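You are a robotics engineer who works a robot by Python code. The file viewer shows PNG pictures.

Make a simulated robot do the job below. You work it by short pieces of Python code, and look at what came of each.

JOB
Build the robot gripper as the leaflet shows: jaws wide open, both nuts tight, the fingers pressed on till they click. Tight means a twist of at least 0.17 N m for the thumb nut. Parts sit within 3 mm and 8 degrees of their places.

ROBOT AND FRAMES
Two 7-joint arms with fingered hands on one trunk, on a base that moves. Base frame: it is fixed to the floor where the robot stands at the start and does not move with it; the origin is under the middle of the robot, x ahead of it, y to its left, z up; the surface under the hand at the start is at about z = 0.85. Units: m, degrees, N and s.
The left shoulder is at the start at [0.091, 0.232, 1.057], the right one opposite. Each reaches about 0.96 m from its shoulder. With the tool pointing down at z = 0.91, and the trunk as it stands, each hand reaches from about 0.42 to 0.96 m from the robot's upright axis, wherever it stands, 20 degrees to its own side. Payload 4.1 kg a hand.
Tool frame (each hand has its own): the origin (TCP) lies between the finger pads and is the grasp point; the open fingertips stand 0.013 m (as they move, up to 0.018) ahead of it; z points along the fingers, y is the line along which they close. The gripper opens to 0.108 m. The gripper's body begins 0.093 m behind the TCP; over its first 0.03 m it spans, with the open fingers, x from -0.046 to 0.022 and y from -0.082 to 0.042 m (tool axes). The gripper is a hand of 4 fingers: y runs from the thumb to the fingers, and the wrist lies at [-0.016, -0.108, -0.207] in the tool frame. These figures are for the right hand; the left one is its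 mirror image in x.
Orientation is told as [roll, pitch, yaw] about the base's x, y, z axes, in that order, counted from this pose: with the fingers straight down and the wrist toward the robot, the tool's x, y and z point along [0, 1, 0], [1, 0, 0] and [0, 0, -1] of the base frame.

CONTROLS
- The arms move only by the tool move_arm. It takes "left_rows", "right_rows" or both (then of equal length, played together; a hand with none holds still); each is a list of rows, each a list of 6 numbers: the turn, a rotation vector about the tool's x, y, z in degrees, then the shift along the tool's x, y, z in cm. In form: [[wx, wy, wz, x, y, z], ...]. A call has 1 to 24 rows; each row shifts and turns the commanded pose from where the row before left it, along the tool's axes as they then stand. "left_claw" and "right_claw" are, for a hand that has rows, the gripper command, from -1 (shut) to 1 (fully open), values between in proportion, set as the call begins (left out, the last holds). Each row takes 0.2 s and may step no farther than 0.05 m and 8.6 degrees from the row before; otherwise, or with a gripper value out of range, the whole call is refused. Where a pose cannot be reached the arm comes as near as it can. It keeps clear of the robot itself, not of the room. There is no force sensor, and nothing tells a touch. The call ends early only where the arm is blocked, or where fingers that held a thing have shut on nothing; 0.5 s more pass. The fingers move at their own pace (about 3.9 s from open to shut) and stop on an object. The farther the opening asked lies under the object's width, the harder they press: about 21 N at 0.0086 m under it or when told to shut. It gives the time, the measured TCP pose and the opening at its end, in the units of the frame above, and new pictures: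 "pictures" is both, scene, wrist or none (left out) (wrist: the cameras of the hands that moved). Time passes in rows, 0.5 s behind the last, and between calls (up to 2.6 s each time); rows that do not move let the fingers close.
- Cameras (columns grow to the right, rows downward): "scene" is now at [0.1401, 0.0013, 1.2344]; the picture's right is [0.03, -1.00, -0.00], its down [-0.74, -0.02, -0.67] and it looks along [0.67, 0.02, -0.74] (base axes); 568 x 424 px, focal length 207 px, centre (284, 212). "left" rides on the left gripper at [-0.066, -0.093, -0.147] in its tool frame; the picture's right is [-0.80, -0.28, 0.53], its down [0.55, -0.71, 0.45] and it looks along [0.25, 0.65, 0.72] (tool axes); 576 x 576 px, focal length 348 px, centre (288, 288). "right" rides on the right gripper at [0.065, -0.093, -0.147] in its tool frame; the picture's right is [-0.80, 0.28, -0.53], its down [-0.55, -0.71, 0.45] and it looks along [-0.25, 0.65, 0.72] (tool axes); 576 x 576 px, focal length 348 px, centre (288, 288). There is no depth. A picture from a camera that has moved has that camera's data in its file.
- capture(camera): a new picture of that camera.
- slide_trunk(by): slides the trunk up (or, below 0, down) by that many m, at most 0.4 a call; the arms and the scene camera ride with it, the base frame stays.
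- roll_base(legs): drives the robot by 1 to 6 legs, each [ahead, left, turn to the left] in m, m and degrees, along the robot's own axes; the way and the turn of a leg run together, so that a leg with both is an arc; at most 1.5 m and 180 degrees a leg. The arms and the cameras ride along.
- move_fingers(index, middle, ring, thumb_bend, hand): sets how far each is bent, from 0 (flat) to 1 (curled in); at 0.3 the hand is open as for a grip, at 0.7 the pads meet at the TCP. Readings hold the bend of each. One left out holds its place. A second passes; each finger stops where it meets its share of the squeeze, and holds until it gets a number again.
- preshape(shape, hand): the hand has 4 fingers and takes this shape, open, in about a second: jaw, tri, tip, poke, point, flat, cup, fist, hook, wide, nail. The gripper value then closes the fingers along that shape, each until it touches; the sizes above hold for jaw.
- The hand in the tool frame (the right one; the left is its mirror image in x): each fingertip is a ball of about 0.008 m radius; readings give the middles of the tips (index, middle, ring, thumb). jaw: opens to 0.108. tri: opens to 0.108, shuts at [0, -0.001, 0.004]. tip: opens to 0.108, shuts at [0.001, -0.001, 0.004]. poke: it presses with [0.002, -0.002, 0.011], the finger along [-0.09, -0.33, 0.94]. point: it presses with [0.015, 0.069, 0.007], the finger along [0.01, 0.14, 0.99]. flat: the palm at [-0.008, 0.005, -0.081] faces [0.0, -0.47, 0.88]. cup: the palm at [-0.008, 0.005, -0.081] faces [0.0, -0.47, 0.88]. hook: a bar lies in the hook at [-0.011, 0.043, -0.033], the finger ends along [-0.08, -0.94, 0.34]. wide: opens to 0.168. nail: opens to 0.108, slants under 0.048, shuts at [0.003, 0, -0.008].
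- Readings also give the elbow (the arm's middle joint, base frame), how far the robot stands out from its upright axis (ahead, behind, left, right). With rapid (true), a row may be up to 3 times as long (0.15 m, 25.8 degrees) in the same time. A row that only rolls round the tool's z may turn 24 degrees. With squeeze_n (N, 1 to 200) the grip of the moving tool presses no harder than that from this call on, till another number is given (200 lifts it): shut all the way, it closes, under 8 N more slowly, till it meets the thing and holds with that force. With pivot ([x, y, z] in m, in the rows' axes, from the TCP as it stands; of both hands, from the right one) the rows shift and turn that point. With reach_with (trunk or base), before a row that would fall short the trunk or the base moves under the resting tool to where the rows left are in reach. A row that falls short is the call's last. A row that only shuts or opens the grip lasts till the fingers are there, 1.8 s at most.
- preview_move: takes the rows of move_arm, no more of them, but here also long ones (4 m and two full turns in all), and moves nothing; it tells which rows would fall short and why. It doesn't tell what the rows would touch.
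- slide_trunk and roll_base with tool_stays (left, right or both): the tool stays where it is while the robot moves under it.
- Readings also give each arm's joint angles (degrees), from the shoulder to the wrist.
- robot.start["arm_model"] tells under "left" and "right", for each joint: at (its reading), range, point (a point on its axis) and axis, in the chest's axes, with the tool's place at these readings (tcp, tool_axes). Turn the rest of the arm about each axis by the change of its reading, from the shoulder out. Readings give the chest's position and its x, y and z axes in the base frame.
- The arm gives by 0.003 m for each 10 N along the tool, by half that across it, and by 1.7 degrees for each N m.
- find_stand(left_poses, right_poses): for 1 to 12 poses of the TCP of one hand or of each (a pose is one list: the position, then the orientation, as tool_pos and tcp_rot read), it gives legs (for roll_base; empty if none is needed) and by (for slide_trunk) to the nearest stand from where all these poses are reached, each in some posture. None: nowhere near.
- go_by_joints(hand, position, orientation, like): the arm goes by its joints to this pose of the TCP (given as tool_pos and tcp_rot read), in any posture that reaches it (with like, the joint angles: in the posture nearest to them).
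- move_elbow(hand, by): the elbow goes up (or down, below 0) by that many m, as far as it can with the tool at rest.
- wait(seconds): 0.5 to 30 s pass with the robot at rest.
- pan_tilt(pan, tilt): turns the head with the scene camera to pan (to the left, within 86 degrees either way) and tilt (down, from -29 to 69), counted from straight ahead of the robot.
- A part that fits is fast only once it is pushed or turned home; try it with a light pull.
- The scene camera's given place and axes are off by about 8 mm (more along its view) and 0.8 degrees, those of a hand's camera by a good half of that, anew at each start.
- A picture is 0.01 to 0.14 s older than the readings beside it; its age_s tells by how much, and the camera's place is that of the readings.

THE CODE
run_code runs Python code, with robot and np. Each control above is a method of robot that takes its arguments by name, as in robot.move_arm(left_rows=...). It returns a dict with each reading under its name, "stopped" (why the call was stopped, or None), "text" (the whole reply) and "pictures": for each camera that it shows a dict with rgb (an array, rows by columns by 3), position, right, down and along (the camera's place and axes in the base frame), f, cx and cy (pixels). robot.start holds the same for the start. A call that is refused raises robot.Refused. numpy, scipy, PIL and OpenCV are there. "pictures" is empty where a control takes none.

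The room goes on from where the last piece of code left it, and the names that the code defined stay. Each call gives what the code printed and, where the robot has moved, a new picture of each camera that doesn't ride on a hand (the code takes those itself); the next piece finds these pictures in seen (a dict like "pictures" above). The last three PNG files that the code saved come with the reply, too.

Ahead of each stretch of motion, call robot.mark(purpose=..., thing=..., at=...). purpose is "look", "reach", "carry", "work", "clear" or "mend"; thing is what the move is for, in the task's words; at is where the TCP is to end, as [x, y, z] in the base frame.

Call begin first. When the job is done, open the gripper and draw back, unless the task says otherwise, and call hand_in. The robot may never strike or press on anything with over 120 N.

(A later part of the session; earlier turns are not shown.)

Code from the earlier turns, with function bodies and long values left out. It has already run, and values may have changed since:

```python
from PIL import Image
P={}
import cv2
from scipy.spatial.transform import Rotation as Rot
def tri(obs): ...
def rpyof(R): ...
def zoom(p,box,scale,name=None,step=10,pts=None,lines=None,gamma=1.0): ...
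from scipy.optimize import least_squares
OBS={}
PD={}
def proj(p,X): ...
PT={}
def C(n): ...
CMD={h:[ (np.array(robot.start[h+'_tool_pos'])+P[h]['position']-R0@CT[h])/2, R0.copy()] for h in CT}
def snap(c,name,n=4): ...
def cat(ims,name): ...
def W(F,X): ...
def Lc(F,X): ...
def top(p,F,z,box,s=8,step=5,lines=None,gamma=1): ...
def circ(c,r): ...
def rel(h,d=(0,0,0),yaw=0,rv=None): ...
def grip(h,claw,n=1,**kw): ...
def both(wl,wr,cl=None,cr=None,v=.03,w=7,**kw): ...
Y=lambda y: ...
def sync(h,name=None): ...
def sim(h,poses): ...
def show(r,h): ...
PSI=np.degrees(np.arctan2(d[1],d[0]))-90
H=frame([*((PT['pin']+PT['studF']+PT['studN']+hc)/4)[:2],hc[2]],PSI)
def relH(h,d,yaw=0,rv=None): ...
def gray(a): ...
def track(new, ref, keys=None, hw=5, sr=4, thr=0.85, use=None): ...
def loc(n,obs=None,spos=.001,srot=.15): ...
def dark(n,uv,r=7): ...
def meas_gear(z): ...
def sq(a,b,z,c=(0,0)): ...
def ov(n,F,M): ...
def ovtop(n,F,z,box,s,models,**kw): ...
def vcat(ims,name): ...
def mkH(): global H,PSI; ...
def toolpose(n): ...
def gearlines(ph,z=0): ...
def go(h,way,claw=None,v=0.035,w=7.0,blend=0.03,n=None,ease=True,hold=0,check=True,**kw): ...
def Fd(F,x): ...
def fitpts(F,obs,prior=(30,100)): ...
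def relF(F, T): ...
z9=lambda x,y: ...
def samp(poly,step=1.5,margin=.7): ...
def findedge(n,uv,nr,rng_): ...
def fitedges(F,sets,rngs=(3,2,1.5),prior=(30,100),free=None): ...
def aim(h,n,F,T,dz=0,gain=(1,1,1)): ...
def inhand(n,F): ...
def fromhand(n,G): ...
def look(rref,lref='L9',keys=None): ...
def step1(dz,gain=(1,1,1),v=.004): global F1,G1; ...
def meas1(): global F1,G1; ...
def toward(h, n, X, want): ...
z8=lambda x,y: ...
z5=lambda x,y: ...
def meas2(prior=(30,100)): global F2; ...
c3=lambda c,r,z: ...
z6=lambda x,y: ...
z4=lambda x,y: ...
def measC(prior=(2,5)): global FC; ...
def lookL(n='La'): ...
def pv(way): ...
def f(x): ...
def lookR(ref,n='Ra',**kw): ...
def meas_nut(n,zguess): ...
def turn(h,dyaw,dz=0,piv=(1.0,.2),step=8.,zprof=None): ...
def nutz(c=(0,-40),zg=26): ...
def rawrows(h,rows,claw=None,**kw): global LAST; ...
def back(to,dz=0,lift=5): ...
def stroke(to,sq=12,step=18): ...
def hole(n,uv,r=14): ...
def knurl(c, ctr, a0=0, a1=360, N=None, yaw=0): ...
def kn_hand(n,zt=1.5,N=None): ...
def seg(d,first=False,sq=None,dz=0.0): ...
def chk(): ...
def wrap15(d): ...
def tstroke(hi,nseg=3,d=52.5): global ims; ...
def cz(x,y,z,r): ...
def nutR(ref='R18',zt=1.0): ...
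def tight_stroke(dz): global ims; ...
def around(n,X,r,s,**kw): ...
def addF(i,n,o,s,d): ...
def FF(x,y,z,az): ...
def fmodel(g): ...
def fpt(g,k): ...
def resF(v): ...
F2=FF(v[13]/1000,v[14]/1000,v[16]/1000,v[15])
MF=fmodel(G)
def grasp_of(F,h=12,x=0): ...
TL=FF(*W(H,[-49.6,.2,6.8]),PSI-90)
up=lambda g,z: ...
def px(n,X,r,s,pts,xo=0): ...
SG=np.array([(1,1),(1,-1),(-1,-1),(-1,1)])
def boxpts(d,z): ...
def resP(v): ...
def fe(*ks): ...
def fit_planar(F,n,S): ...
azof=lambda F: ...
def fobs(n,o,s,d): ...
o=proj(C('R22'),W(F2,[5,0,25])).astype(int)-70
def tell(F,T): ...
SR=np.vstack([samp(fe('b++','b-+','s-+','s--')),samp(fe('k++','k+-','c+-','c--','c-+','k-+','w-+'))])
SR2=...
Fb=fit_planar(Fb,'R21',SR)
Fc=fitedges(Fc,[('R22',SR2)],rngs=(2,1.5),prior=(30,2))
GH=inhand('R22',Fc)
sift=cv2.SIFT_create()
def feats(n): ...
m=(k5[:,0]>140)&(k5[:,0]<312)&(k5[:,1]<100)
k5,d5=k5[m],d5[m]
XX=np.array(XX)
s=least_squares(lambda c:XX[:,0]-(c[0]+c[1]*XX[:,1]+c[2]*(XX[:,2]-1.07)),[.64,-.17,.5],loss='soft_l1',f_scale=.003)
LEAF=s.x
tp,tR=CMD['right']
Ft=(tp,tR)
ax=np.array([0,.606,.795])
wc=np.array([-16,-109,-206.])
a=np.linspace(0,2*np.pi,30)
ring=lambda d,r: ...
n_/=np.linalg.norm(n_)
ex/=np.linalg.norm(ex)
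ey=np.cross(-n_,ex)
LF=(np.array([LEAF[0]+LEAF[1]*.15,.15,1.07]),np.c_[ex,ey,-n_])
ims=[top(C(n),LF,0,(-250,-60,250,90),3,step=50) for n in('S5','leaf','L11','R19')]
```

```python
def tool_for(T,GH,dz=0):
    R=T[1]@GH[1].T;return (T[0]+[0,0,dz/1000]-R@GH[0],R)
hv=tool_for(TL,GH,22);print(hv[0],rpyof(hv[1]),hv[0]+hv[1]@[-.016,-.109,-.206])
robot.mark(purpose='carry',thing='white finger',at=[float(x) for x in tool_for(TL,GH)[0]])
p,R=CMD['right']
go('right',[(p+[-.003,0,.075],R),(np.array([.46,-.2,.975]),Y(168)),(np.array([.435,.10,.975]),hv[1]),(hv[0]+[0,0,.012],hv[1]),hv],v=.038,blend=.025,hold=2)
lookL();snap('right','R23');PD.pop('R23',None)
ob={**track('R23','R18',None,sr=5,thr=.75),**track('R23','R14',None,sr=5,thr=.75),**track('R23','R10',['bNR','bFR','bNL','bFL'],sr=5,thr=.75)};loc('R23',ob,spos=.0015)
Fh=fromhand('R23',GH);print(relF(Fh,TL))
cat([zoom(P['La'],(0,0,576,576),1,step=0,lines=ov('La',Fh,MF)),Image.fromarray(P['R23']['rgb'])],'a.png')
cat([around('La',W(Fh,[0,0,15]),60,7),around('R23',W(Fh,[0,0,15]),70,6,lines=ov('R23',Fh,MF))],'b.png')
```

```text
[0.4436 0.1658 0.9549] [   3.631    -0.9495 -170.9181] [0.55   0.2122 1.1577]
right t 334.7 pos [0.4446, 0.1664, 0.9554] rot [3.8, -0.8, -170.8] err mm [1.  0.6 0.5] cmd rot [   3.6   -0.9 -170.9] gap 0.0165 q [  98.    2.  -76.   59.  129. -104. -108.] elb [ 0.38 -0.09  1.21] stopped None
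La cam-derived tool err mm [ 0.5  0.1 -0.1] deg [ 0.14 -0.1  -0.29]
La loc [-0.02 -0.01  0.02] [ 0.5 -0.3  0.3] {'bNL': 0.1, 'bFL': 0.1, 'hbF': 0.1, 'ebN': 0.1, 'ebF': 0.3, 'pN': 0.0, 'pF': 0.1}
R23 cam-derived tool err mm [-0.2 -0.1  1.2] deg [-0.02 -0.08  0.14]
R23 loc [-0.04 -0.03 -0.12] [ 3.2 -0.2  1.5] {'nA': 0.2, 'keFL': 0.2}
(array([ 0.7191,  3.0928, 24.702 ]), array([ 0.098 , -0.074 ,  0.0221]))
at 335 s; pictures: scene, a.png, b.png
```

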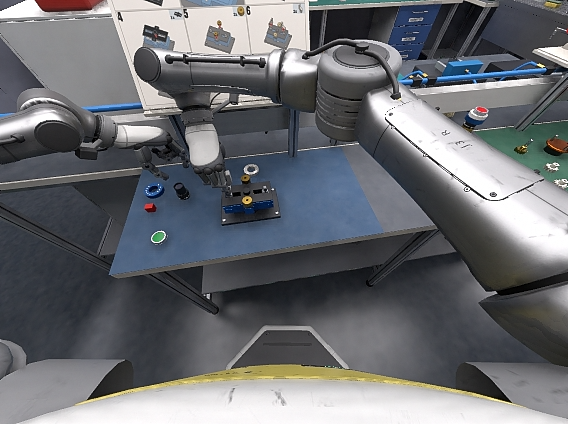

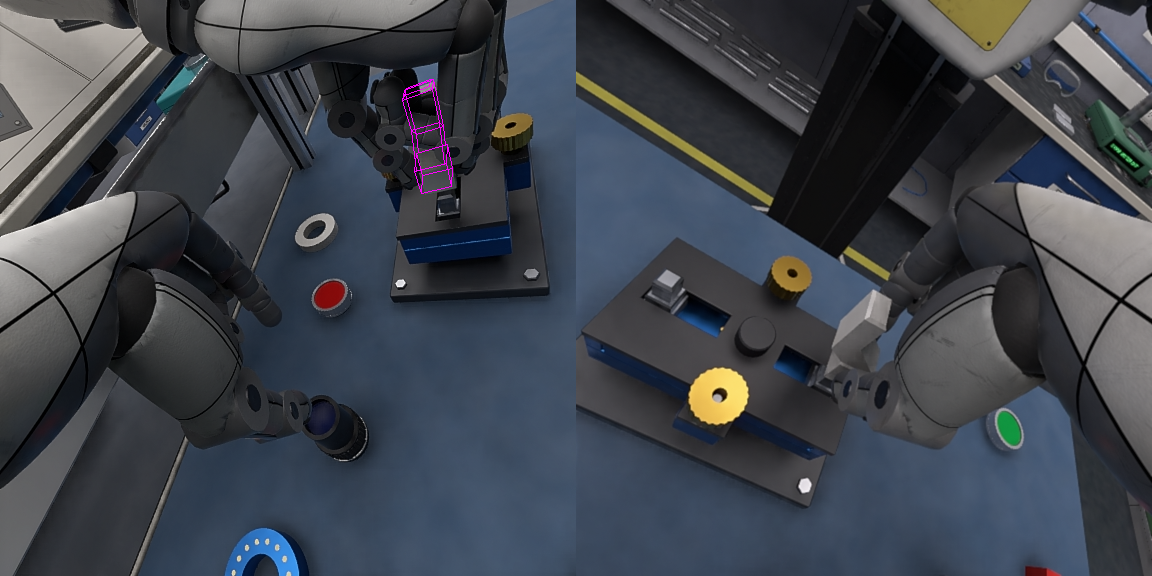

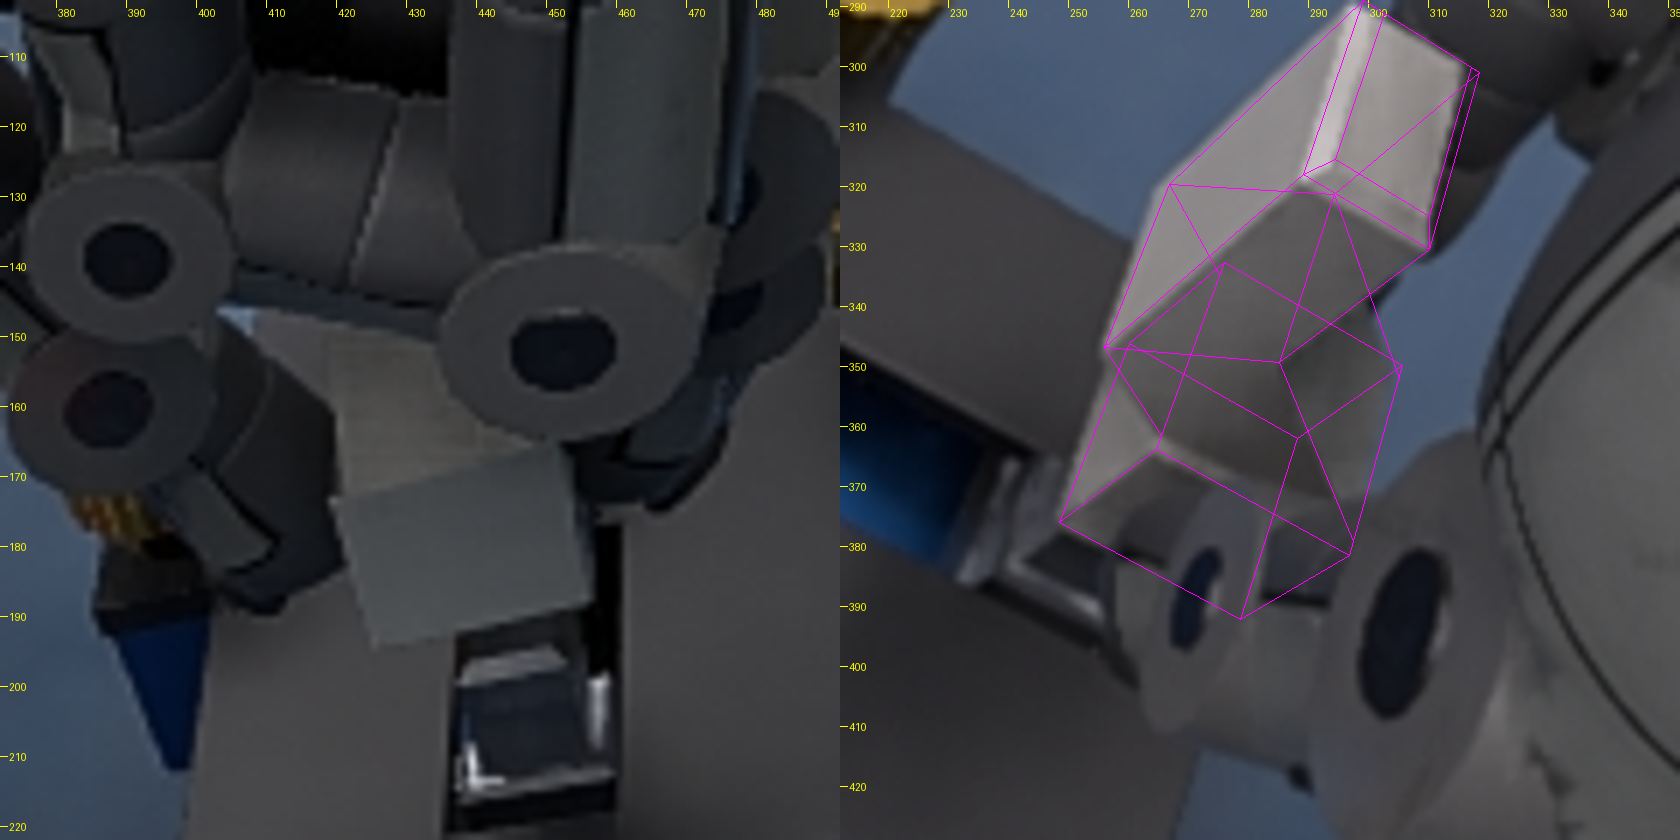

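```python
print({k:Lc(H,PT[k]).round(1).tolist() for k in PT if k[0]=='k' or k in('bNL','bNR','bFL','bFR')})
PD.pop('R23',None)
ks=[k for k in PT if k[0]=='k' or k in('bFL','nA')]
zoom(P['R23'],(0,230,280,510),5,'a.png',pts=[proj(C('R23'),PT[k]) for k in ks],gamma=.7,lines=ov('R23',H,[cz(0,39.9,24.1,12.5),sq(5,5,19.5,(-49.4,.3)),sq(5,5,6.8,(-49.4,.3)),sq(5,5,19.5,(50.5,0)),sq(5,5,6.8,(50.5,0))]))
```

```text
{'bNR': [74.8, -44.7, -44.7], 'bFR': [75.2, 45.0, -44.5], 'bNL': [-75.0, -44.9, -44.6], 'bFL': [-75.0, 45.2, -44.6], 'knob': [604.0, 141.9, -43.7], 'kNR': [67.3, -34.2, 4.7], 'kFR': [67.2, 35.2, 4.7], 'kNL': [-67.9, -34.5, 4.7], 'kFL': [-68.0, 34.9, 4.7], 'keFR': [11.2, 50.1, 4.7], 'keFL': [-12.2, 50.0, 4.7], 'keNR': [11.4, -49.3, 4.7], 'keNL': [-12.0, -49.4, 4.7], 'kiFR': [11.3, 35.1, 4.7], 'kiNR': [11.4, -34.3, 4.7], 'kiFL': [-12.1, 35.0, 4.7], 'kiNL': [-12.0, -34.4, 4.7]}
at 335 s; pictures: a.png
```

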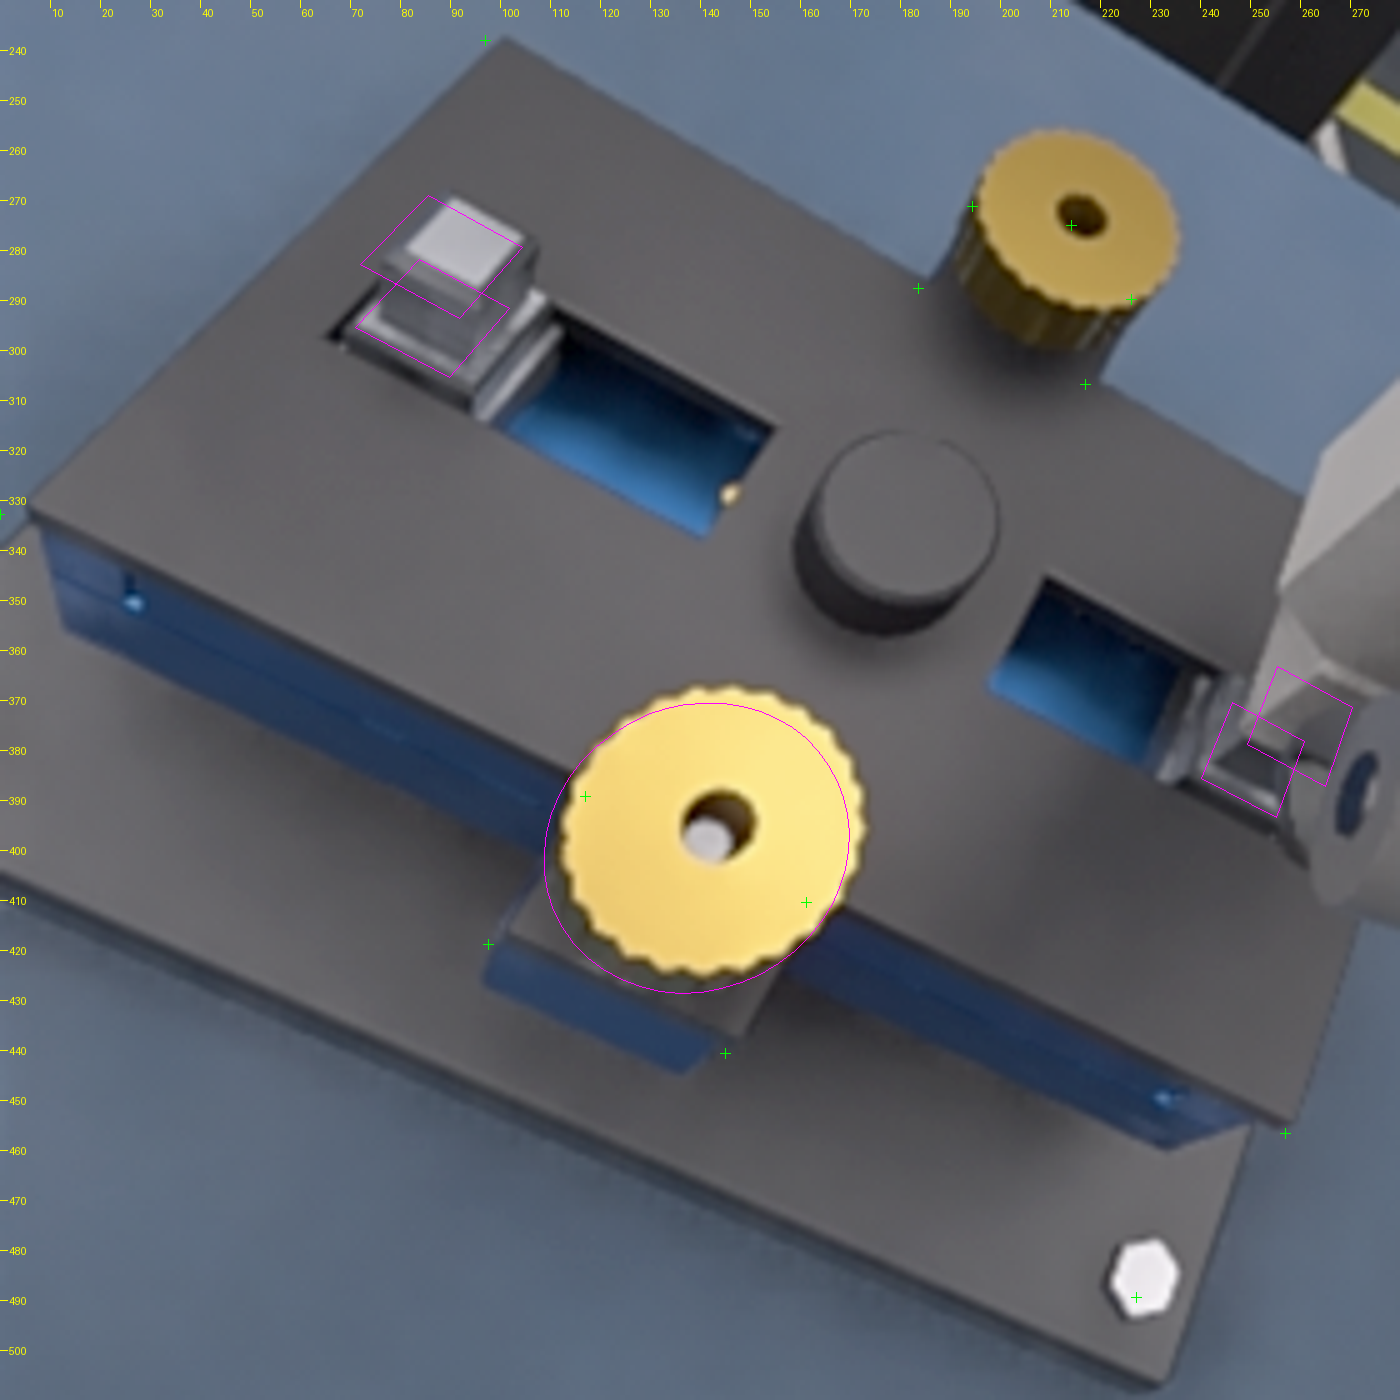

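```python
PT['nB']=W(H,[0,40,24.1]);PT['nA']=W(H,[0,-40.05,24.0])
for k,(x,y) in dict(kNR=(505,35),kFR=(27,512),kFL=(1295,1122),bFL=(1145,1277),nA=(1082,216),nB=(719,827),kiNL=(1100,380)).items(): OBS[('R23',k)]=(x/5,230+y/5)
loc('R23',spos=.002,srot=.2)
P['L12']=P['La'];PD['L12']=PD['La']
Fh=fromhand('R23',GH)
SL=np.vstack([samp(fe('s-+','b-+','b--','s--'),1),samp(fe('s-+','s--'),1)[:12]])
Fh=fitedges(Fh,[('R23',SR2),('L12',SL)],prior=(10,3));print(relF(Fh,TL));GH=inhand('R23',Fh);print(GH[0]*1000)
def pegM(c): return [sq(5,5,19.5,c),sq(3.7,3.7,20.8,c),sq(5,5,6.8,c)]+[np.array([[c[0]+5*i,c[1]+5*j,z] for z in(6.8,19.5)]) for i,j in SG]
cat([zoom(P['L12'],(405,155,475,225),12,gamma=.6,lines=ov('L12',Fh,MF[:2])+ov('L12',H,pegM((-49.4,.3)))),zoom(P['R23'],(220,340,290,410),12,gamma=.6,lines=ov('R23',Fh,MF[:2])+ov('R23',H,pegM((-49.4,.3))))],'a.png')
cat([zoom(P['L12'],(405,155,475,225),12,gamma=.6),zoom(P['R23'],(220,340,290,410),12,gamma=.6)],'b.png')
cat([around(n,W(H,[-49.4,0,15]),22,12,lines=ov(n,H,pegM((-49.4,.3))[1:2]),gamma=.7) for n in('R19','N2','L11')],'c.png')
```

```text
R23 loc [ 0.02 -0.42  0.04] [ 0.7 -0.4  1.3] {'kNR': 0.4, 'kFR': 1.4, 'kFL': 0.7, 'bFL': 0.8, 'nA': 0.6, 'nB': 0.7, 'kiNL': 0.8}
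edge fit n [80, 61] med 0.11
(array([ 1.2425,  1.5099, 22.3039]), array([ 1.7965, -0.6208,  3.2782]))
[ 0.1498 -0.6557 16.669 ]
at 335 s; pictures: a.png, b.png, c.png
```

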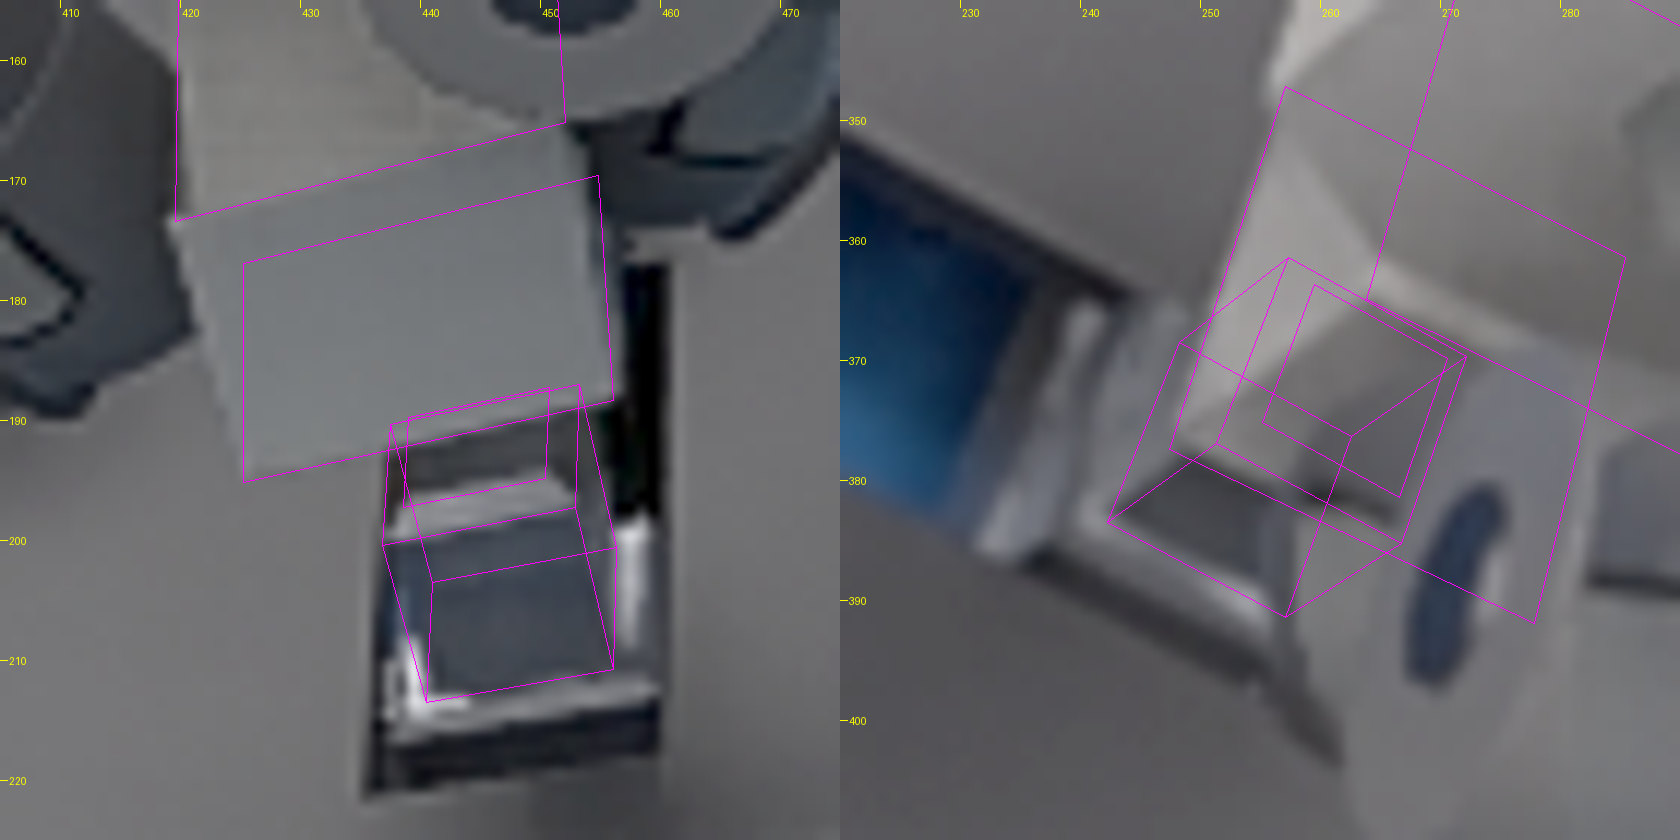

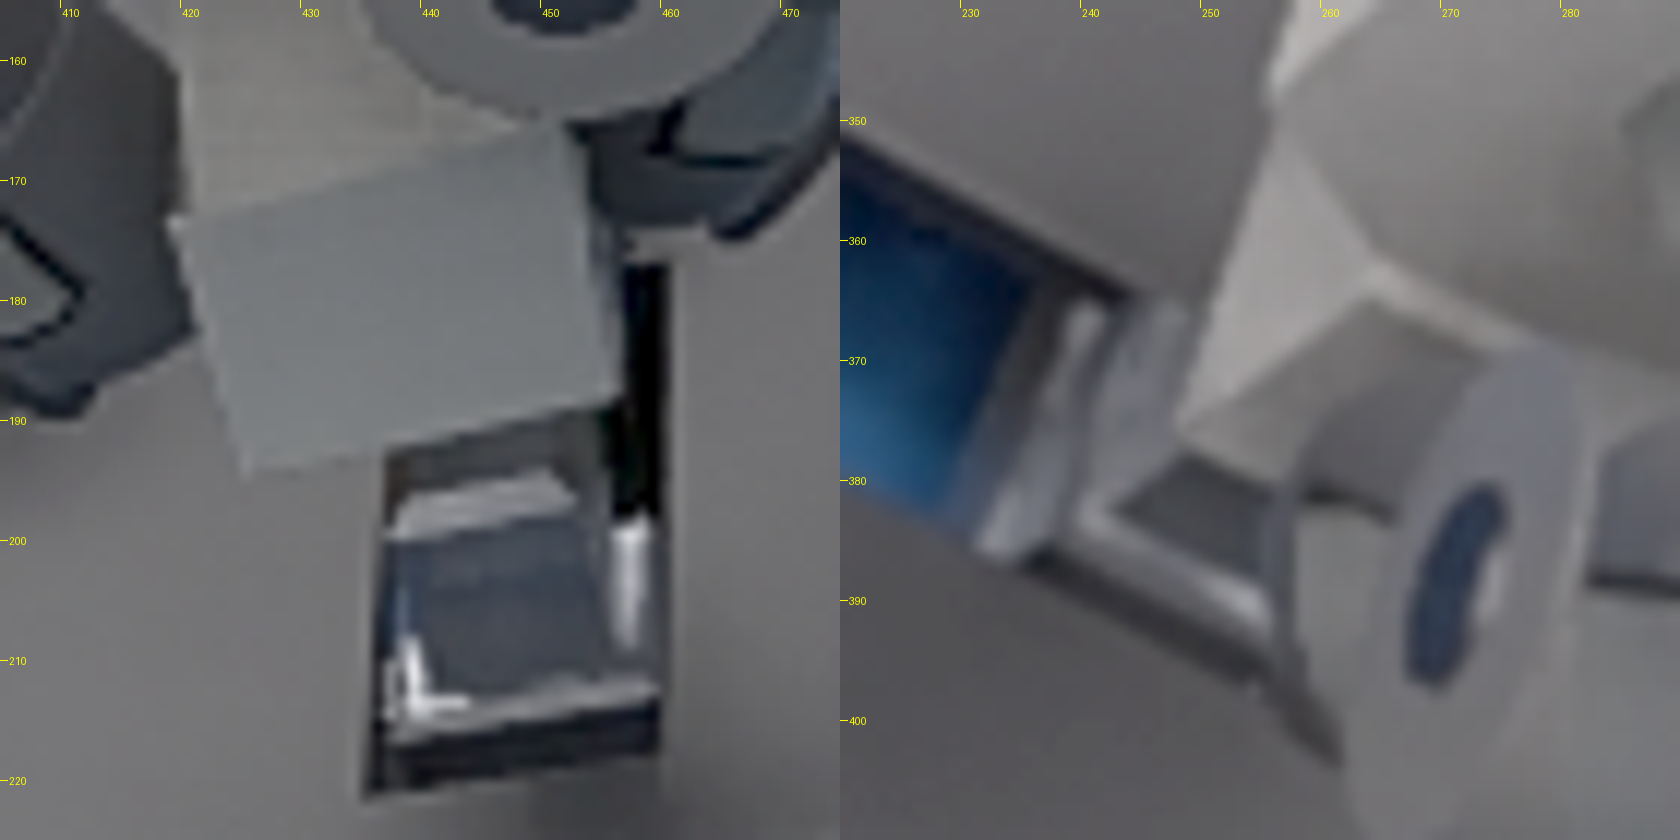

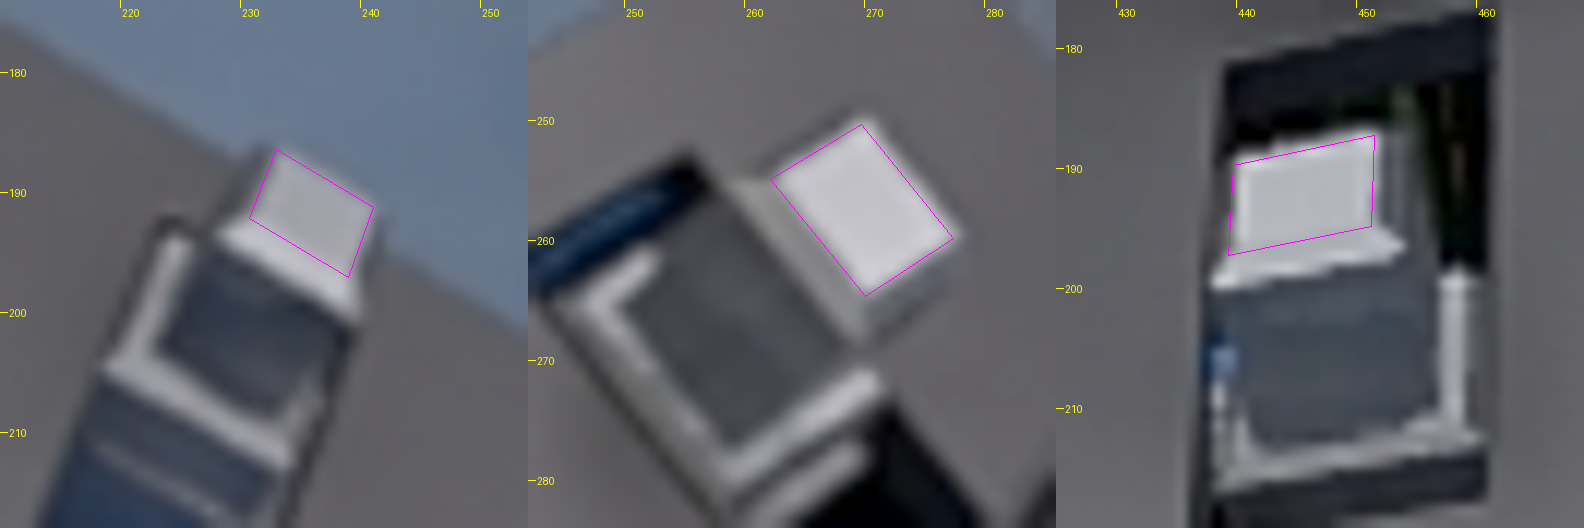

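```python
TL=FF(*W(H,[-49.35,.25,6.8]),PSI-90)
def measF(ref,T,SLx,thr=.8):
    global GH
    lookL();lookR(ref,thr=thr);F=fromhand('Ra',GH);F=fitedges(F,[('Ra',SR2)]+([('La',SLx)] if SLx is not None else []),rngs=(2.5,1.5),prior=(5,2));G2=inhand('Ra',F)
    print('rel',[x.round(2) for x in relF(F,T)],'in hand',(G2[0]*1000).round(2),'turned',Rot.from_matrix(G2[1]@GH[1].T).as_rotvec(degrees=True).round(2));GH=G2;return F
go('right',[aim('right','R23',Fh,TL,16,gain=(.6,1,.9))],v=.004,w=2)
Fh=measF('R23',TL,SL)
def viewL(): cat([zoom(P['La'],(405,160,475,230),12,gamma=.6,lines=ov('La',Fh,MF[:2])+ov('La',H,pegM((-49.35,.25))[2:3])),zoom(P['Ra'],(220,280,340,400),7,gamma=.6,lines=ov('Ra',Fh,MF)+ov('Ra',H,pegM((-49.35,.25))[2:3]))],'a.png')
viewL()
```

```text
right t 335.7 pos [0.4424, 0.1671, 0.9495] rot [3.2, -1.9, -173.7] err mm [0.  0.6 0.8] cmd rot [   3.1   -2.1 -173.9] gap 0.0165 q [  97.    2.  -76.   59.  129. -103. -106.] elb [ 0.39 -0.09  1.21] stopped None
La cam-derived tool err mm [ 0.5  0.1 -0.1] deg [ 0.12 -0.12 -0.29]
La loc [-0.01 -0.    0.01] [ 0.6 -0.4  0.2] {'bNL': 0.1, 'bFL': 0.1, 'hbF': 0.1, 'ebN': 0.1, 'ebF': 0.5, 'pN': 0.1, 'pF': 0.2}
Ra cam-derived tool err mm [ 0.3 -0.9  2.5] deg [-0.12 -0.16  0.19]
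Ra loc [ 0.03 -0.23  0.19] [ 0.2  0.5 -0.2] {'kNR': 0.1, 'kFL': 0.8, 'bFL': 1.0, 'nA': 0.6, 'nB': 0.3, 'kiNL': 1.1}
edge fit n [81, 62] med 0.14
rel [array([ 0.08, -0.75, 16.07]), array([ 0.48, -0.01,  0.6 ])] in hand [ 0.11 -0.56 16.72] turned [-0.12 -0.05 -0.08]
at 336 s; pictures: scene, a.png
```

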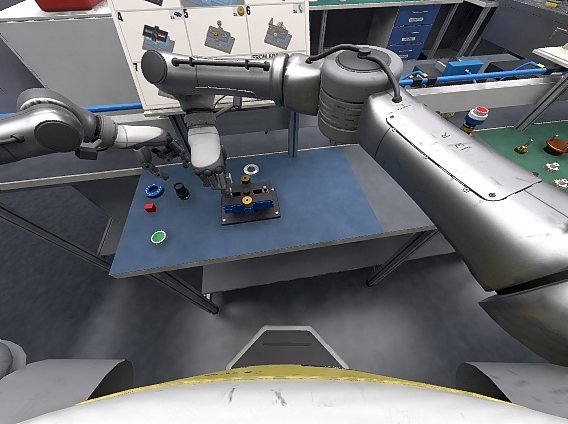

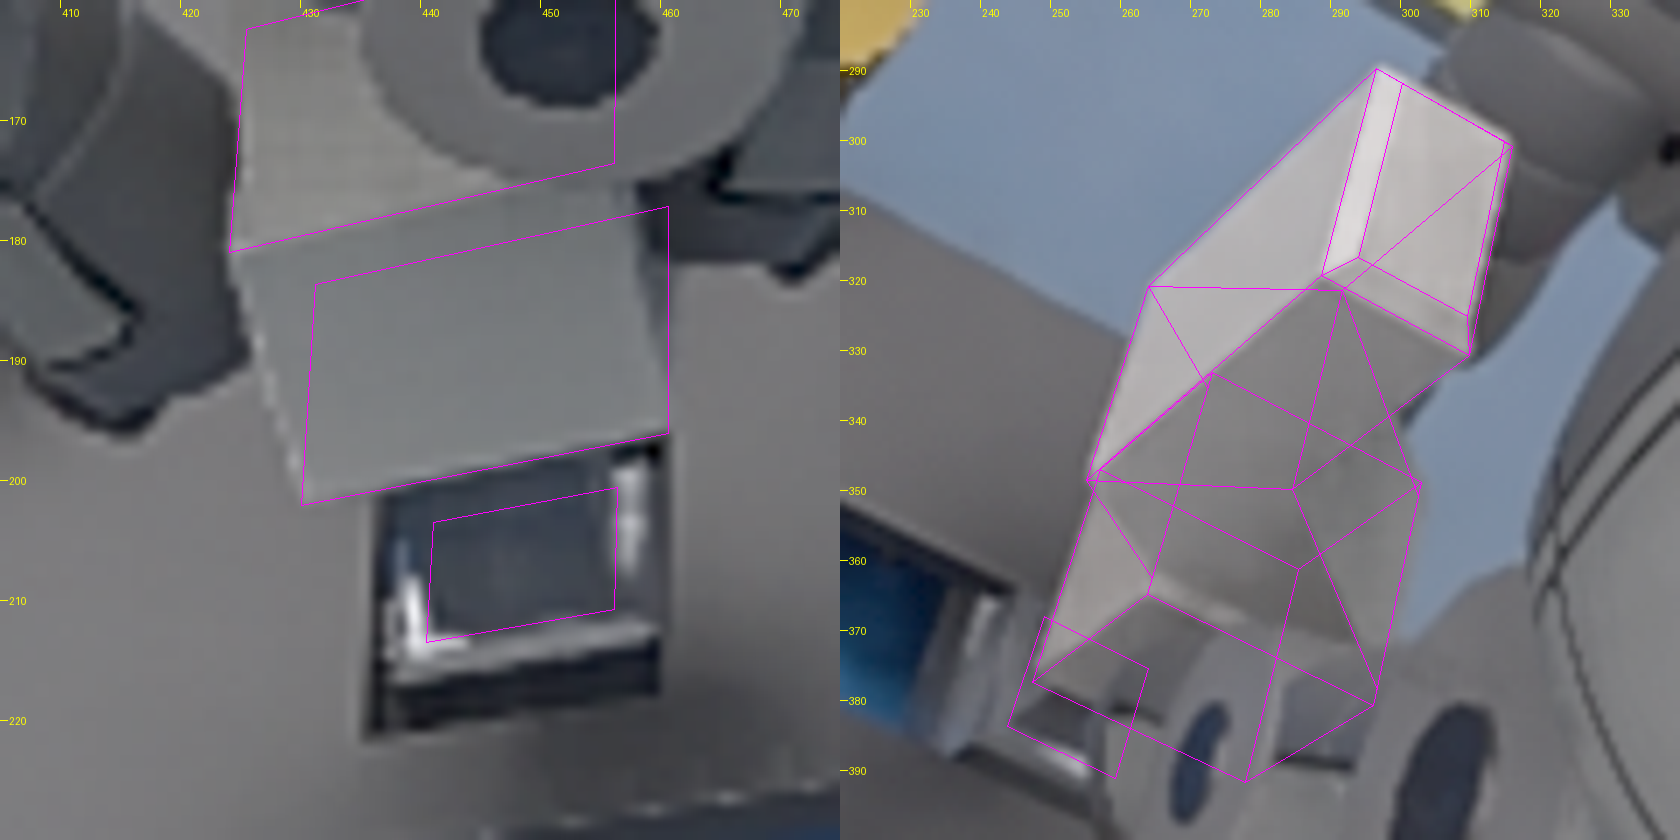

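```python
go('right',[relH('right',(-.1,.7,-1.5)),relH('right',(-.15,.7,-7))],v=.003,blend=.001)
Fh=measF('R23',TL,SL);viewL()
```

```text
right t 337.0 pos [0.4432, 0.1673, 0.9423] rot [3.2, -1.8, -173.7] err mm [0.2 0.6 0.6] cmd rot [   3.1   -2.1 -173.9] gap 0.0163 q [  96.    2.  -76.   59.  129. -103. -107.] elb [ 0.39 -0.1   1.2 ] stopped None
La cam-derived tool err mm [ 0.7  0.  -0.1] deg [ 0.13 -0.1  -0.3 ]
La loc [-0.02  0.01  0.02] [ 0.5 -0.3  0.4] {'bNL': 0.2, 'bFL': 0.1, 'hbF': 0.1, 'ebN': 0.2, 'ebF': 0.4, 'pN': 0.2, 'pF': 0.1}
Ra cam-derived tool err mm [-0.4  0.2  2.2] deg [-0.03 -0.2   0.27]
Ra loc [-0.05 -0.25  0.15] [ 1.  -0.6  0.1] {'kNR': 0.1, 'kFL': 0.8, 'bFL': 0.9, 'nA': 0.6, 'nB': 0.3, 'kiNL': 1.1}
edge fit n [78, 63] med 0.12
rel [array([0.12, 0.3 , 8.87]), array([ 1.43, -2.03, -1.54])] in hand [ 0.2  -0.81 16.84] turned [0.89 1.89 2.29]
at 337 s; pictures: scene, a.png
```

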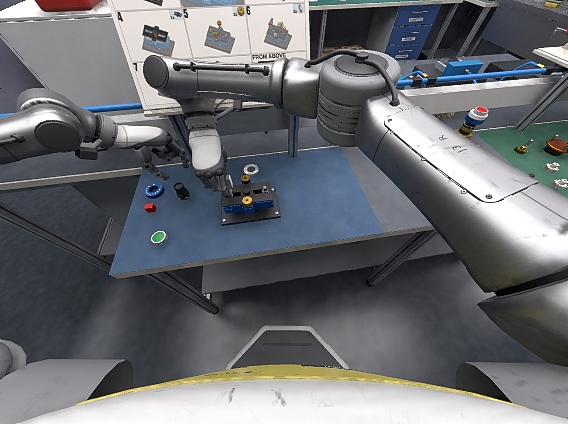

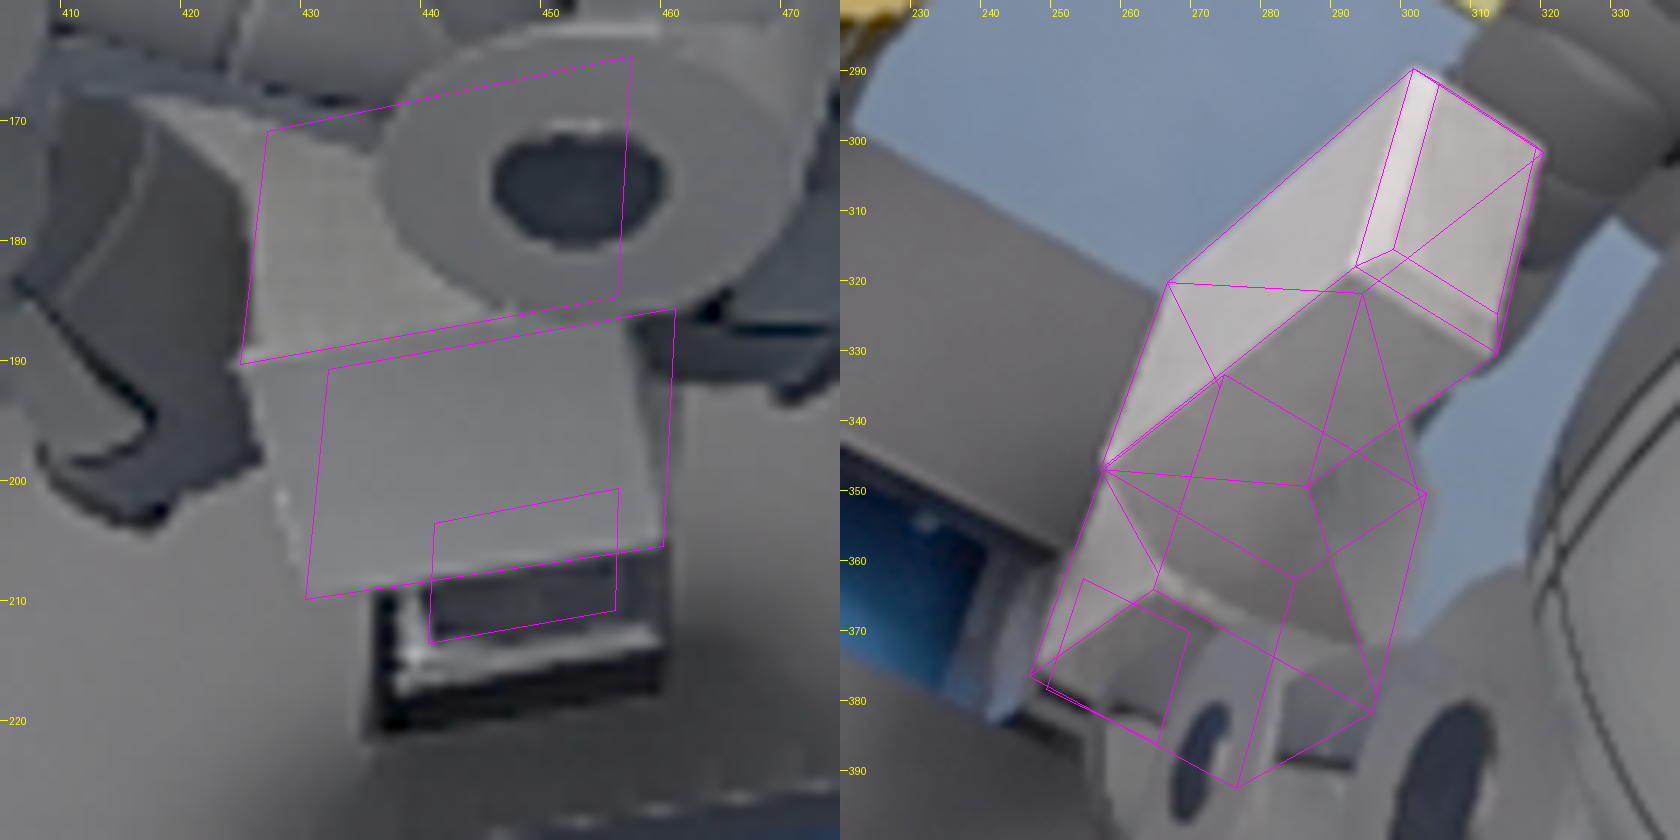

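```python
robot.mark(purpose='work',thing='white finger',at=[float(x) for x in CMD['right'][0]-[0,0,.012]])
go('right',[relH('right',(-.1,.1,-9.5))],v=.003)
Fh=measF('R23',TL,SL);viewL()
```

```text
right t 338.3 pos [0.444, 0.1669, 0.9333] rot [3.2, -1.8, -173.7] err mm [0.9 0.  1.1] cmd rot [   3.1   -2.1 -173.9] gap 0.0163 q [  95.    1.  -76.   59.  128. -102. -107.] elb [ 0.38 -0.09  1.2 ] stopped None
La cam-derived tool err mm [ 0.5  0.2 -0.1] deg [ 0.13 -0.12 -0.29]
La loc [-0.02 -0.01 -0.  ] [ 0.5 -0.3  0.4] {'bNL': 0.1, 'bFL': 0.0, 'hbF': 0.1, 'ebN': 0.1, 'ebF': 0.4, 'pN': 0.1, 'pF': 0.3}
Ra cam-derived tool err mm [ 0.5 -0.9  2.4] deg [ 0.02 -0.17  0.2 ]
Ra loc [-0.03 -0.29  0.21] [0.1 0.4 1.1] {'kNR': 0.2, 'kFL': 0.7, 'bFL': 1.1, 'nA': 0.6, 'nB': 0.3, 'kiNL': 1.1}
edge fit n [71, 63] med 0.15
rel [array([-0.41,  0.26,  0.9 ]), array([ 1.31,  0.1 , -1.83])] in hand [-0.42 -0.55 16.46] turned [-0.24 -2.05  0.19]
at 338 s; pictures: scene, a.png
```

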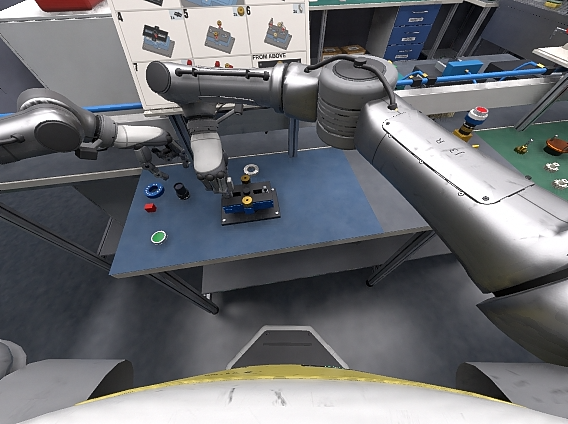

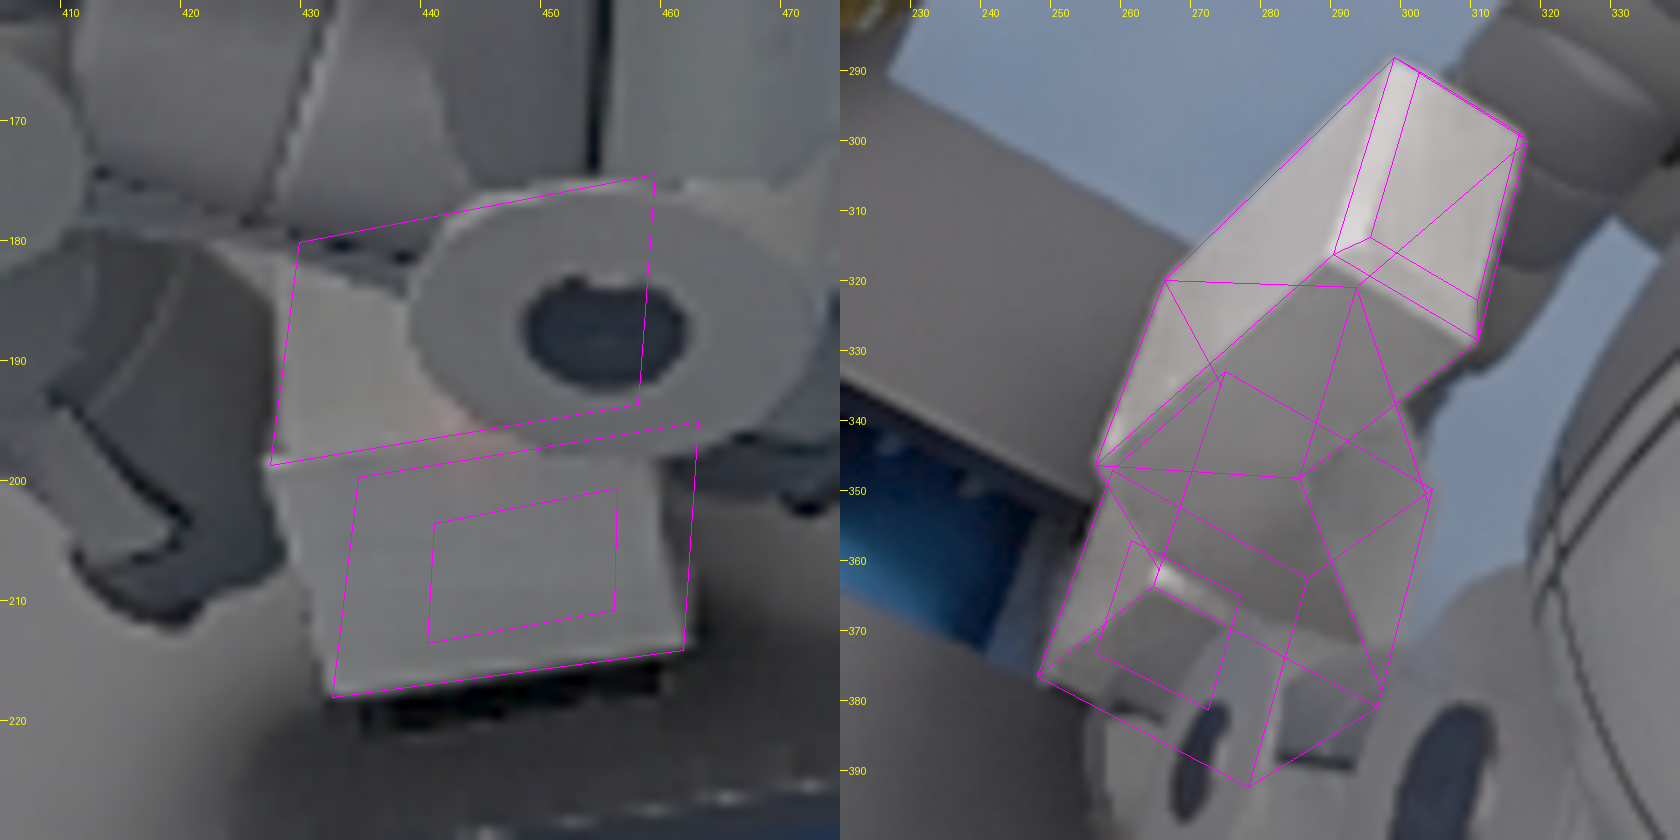

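```python
go('right',[relH('right',(0,0,-3))],v=.0015,ease=False)
Fh=measF('R23',TL,SL);viewL();print(Lc(H,toolpose('Ra')[0]),Lc(H,CMD['right'][0]))
```

```text
right t 338.8 pos [0.4442, 0.1671, 0.9331] rot [3.2, -1.9, -173.7] err mm [1.1 0.2 3.9] cmd rot [   3.1   -2.1 -173.9] gap 0.0164 q [  95.    1.  -76.   58.  128. -103. -107.] elb [ 0.38 -0.09  1.2 ] stopped None
La cam-derived tool err mm [ 0.2 -0.5  0.5] deg [-0.03 -0.11 -0.31]
La loc [0.08 0.01 0.02] [ 0.6  0.1 -0.1] {'bNL': 0.1, 'bFL': 0.1, 'hbF': 0.4, 'ebN': 0.0, 'ebF': 0.5, 'pN': 0.2, 'pF': 0.2}
Ra cam-derived tool err mm [ 0.1 -0.6  5. ] deg [-0.01 -0.12  0.21]
Ra loc [-0.03 -0.31  0.19] [0.7 0.2 0.1] {'kNR': 0.2, 'kFL': 0.8, 'bFL': 1.1, 'nA': 0.7, 'nB': 0.3, 'kiNL': 1.0}
edge fit n [76, 60] med 0.11
rel [array([-0.35,  0.48, -0.15]), array([ 0.88, -0.33, -2.09])] in hand [-0.19 -0.47 16.02] turned [-0.4   0.4   0.24]
[-50.3802   0.7559  22.6727] [-51.4164  -0.5232  18.109 ]
at 339 s; pictures: scene, a.png
```

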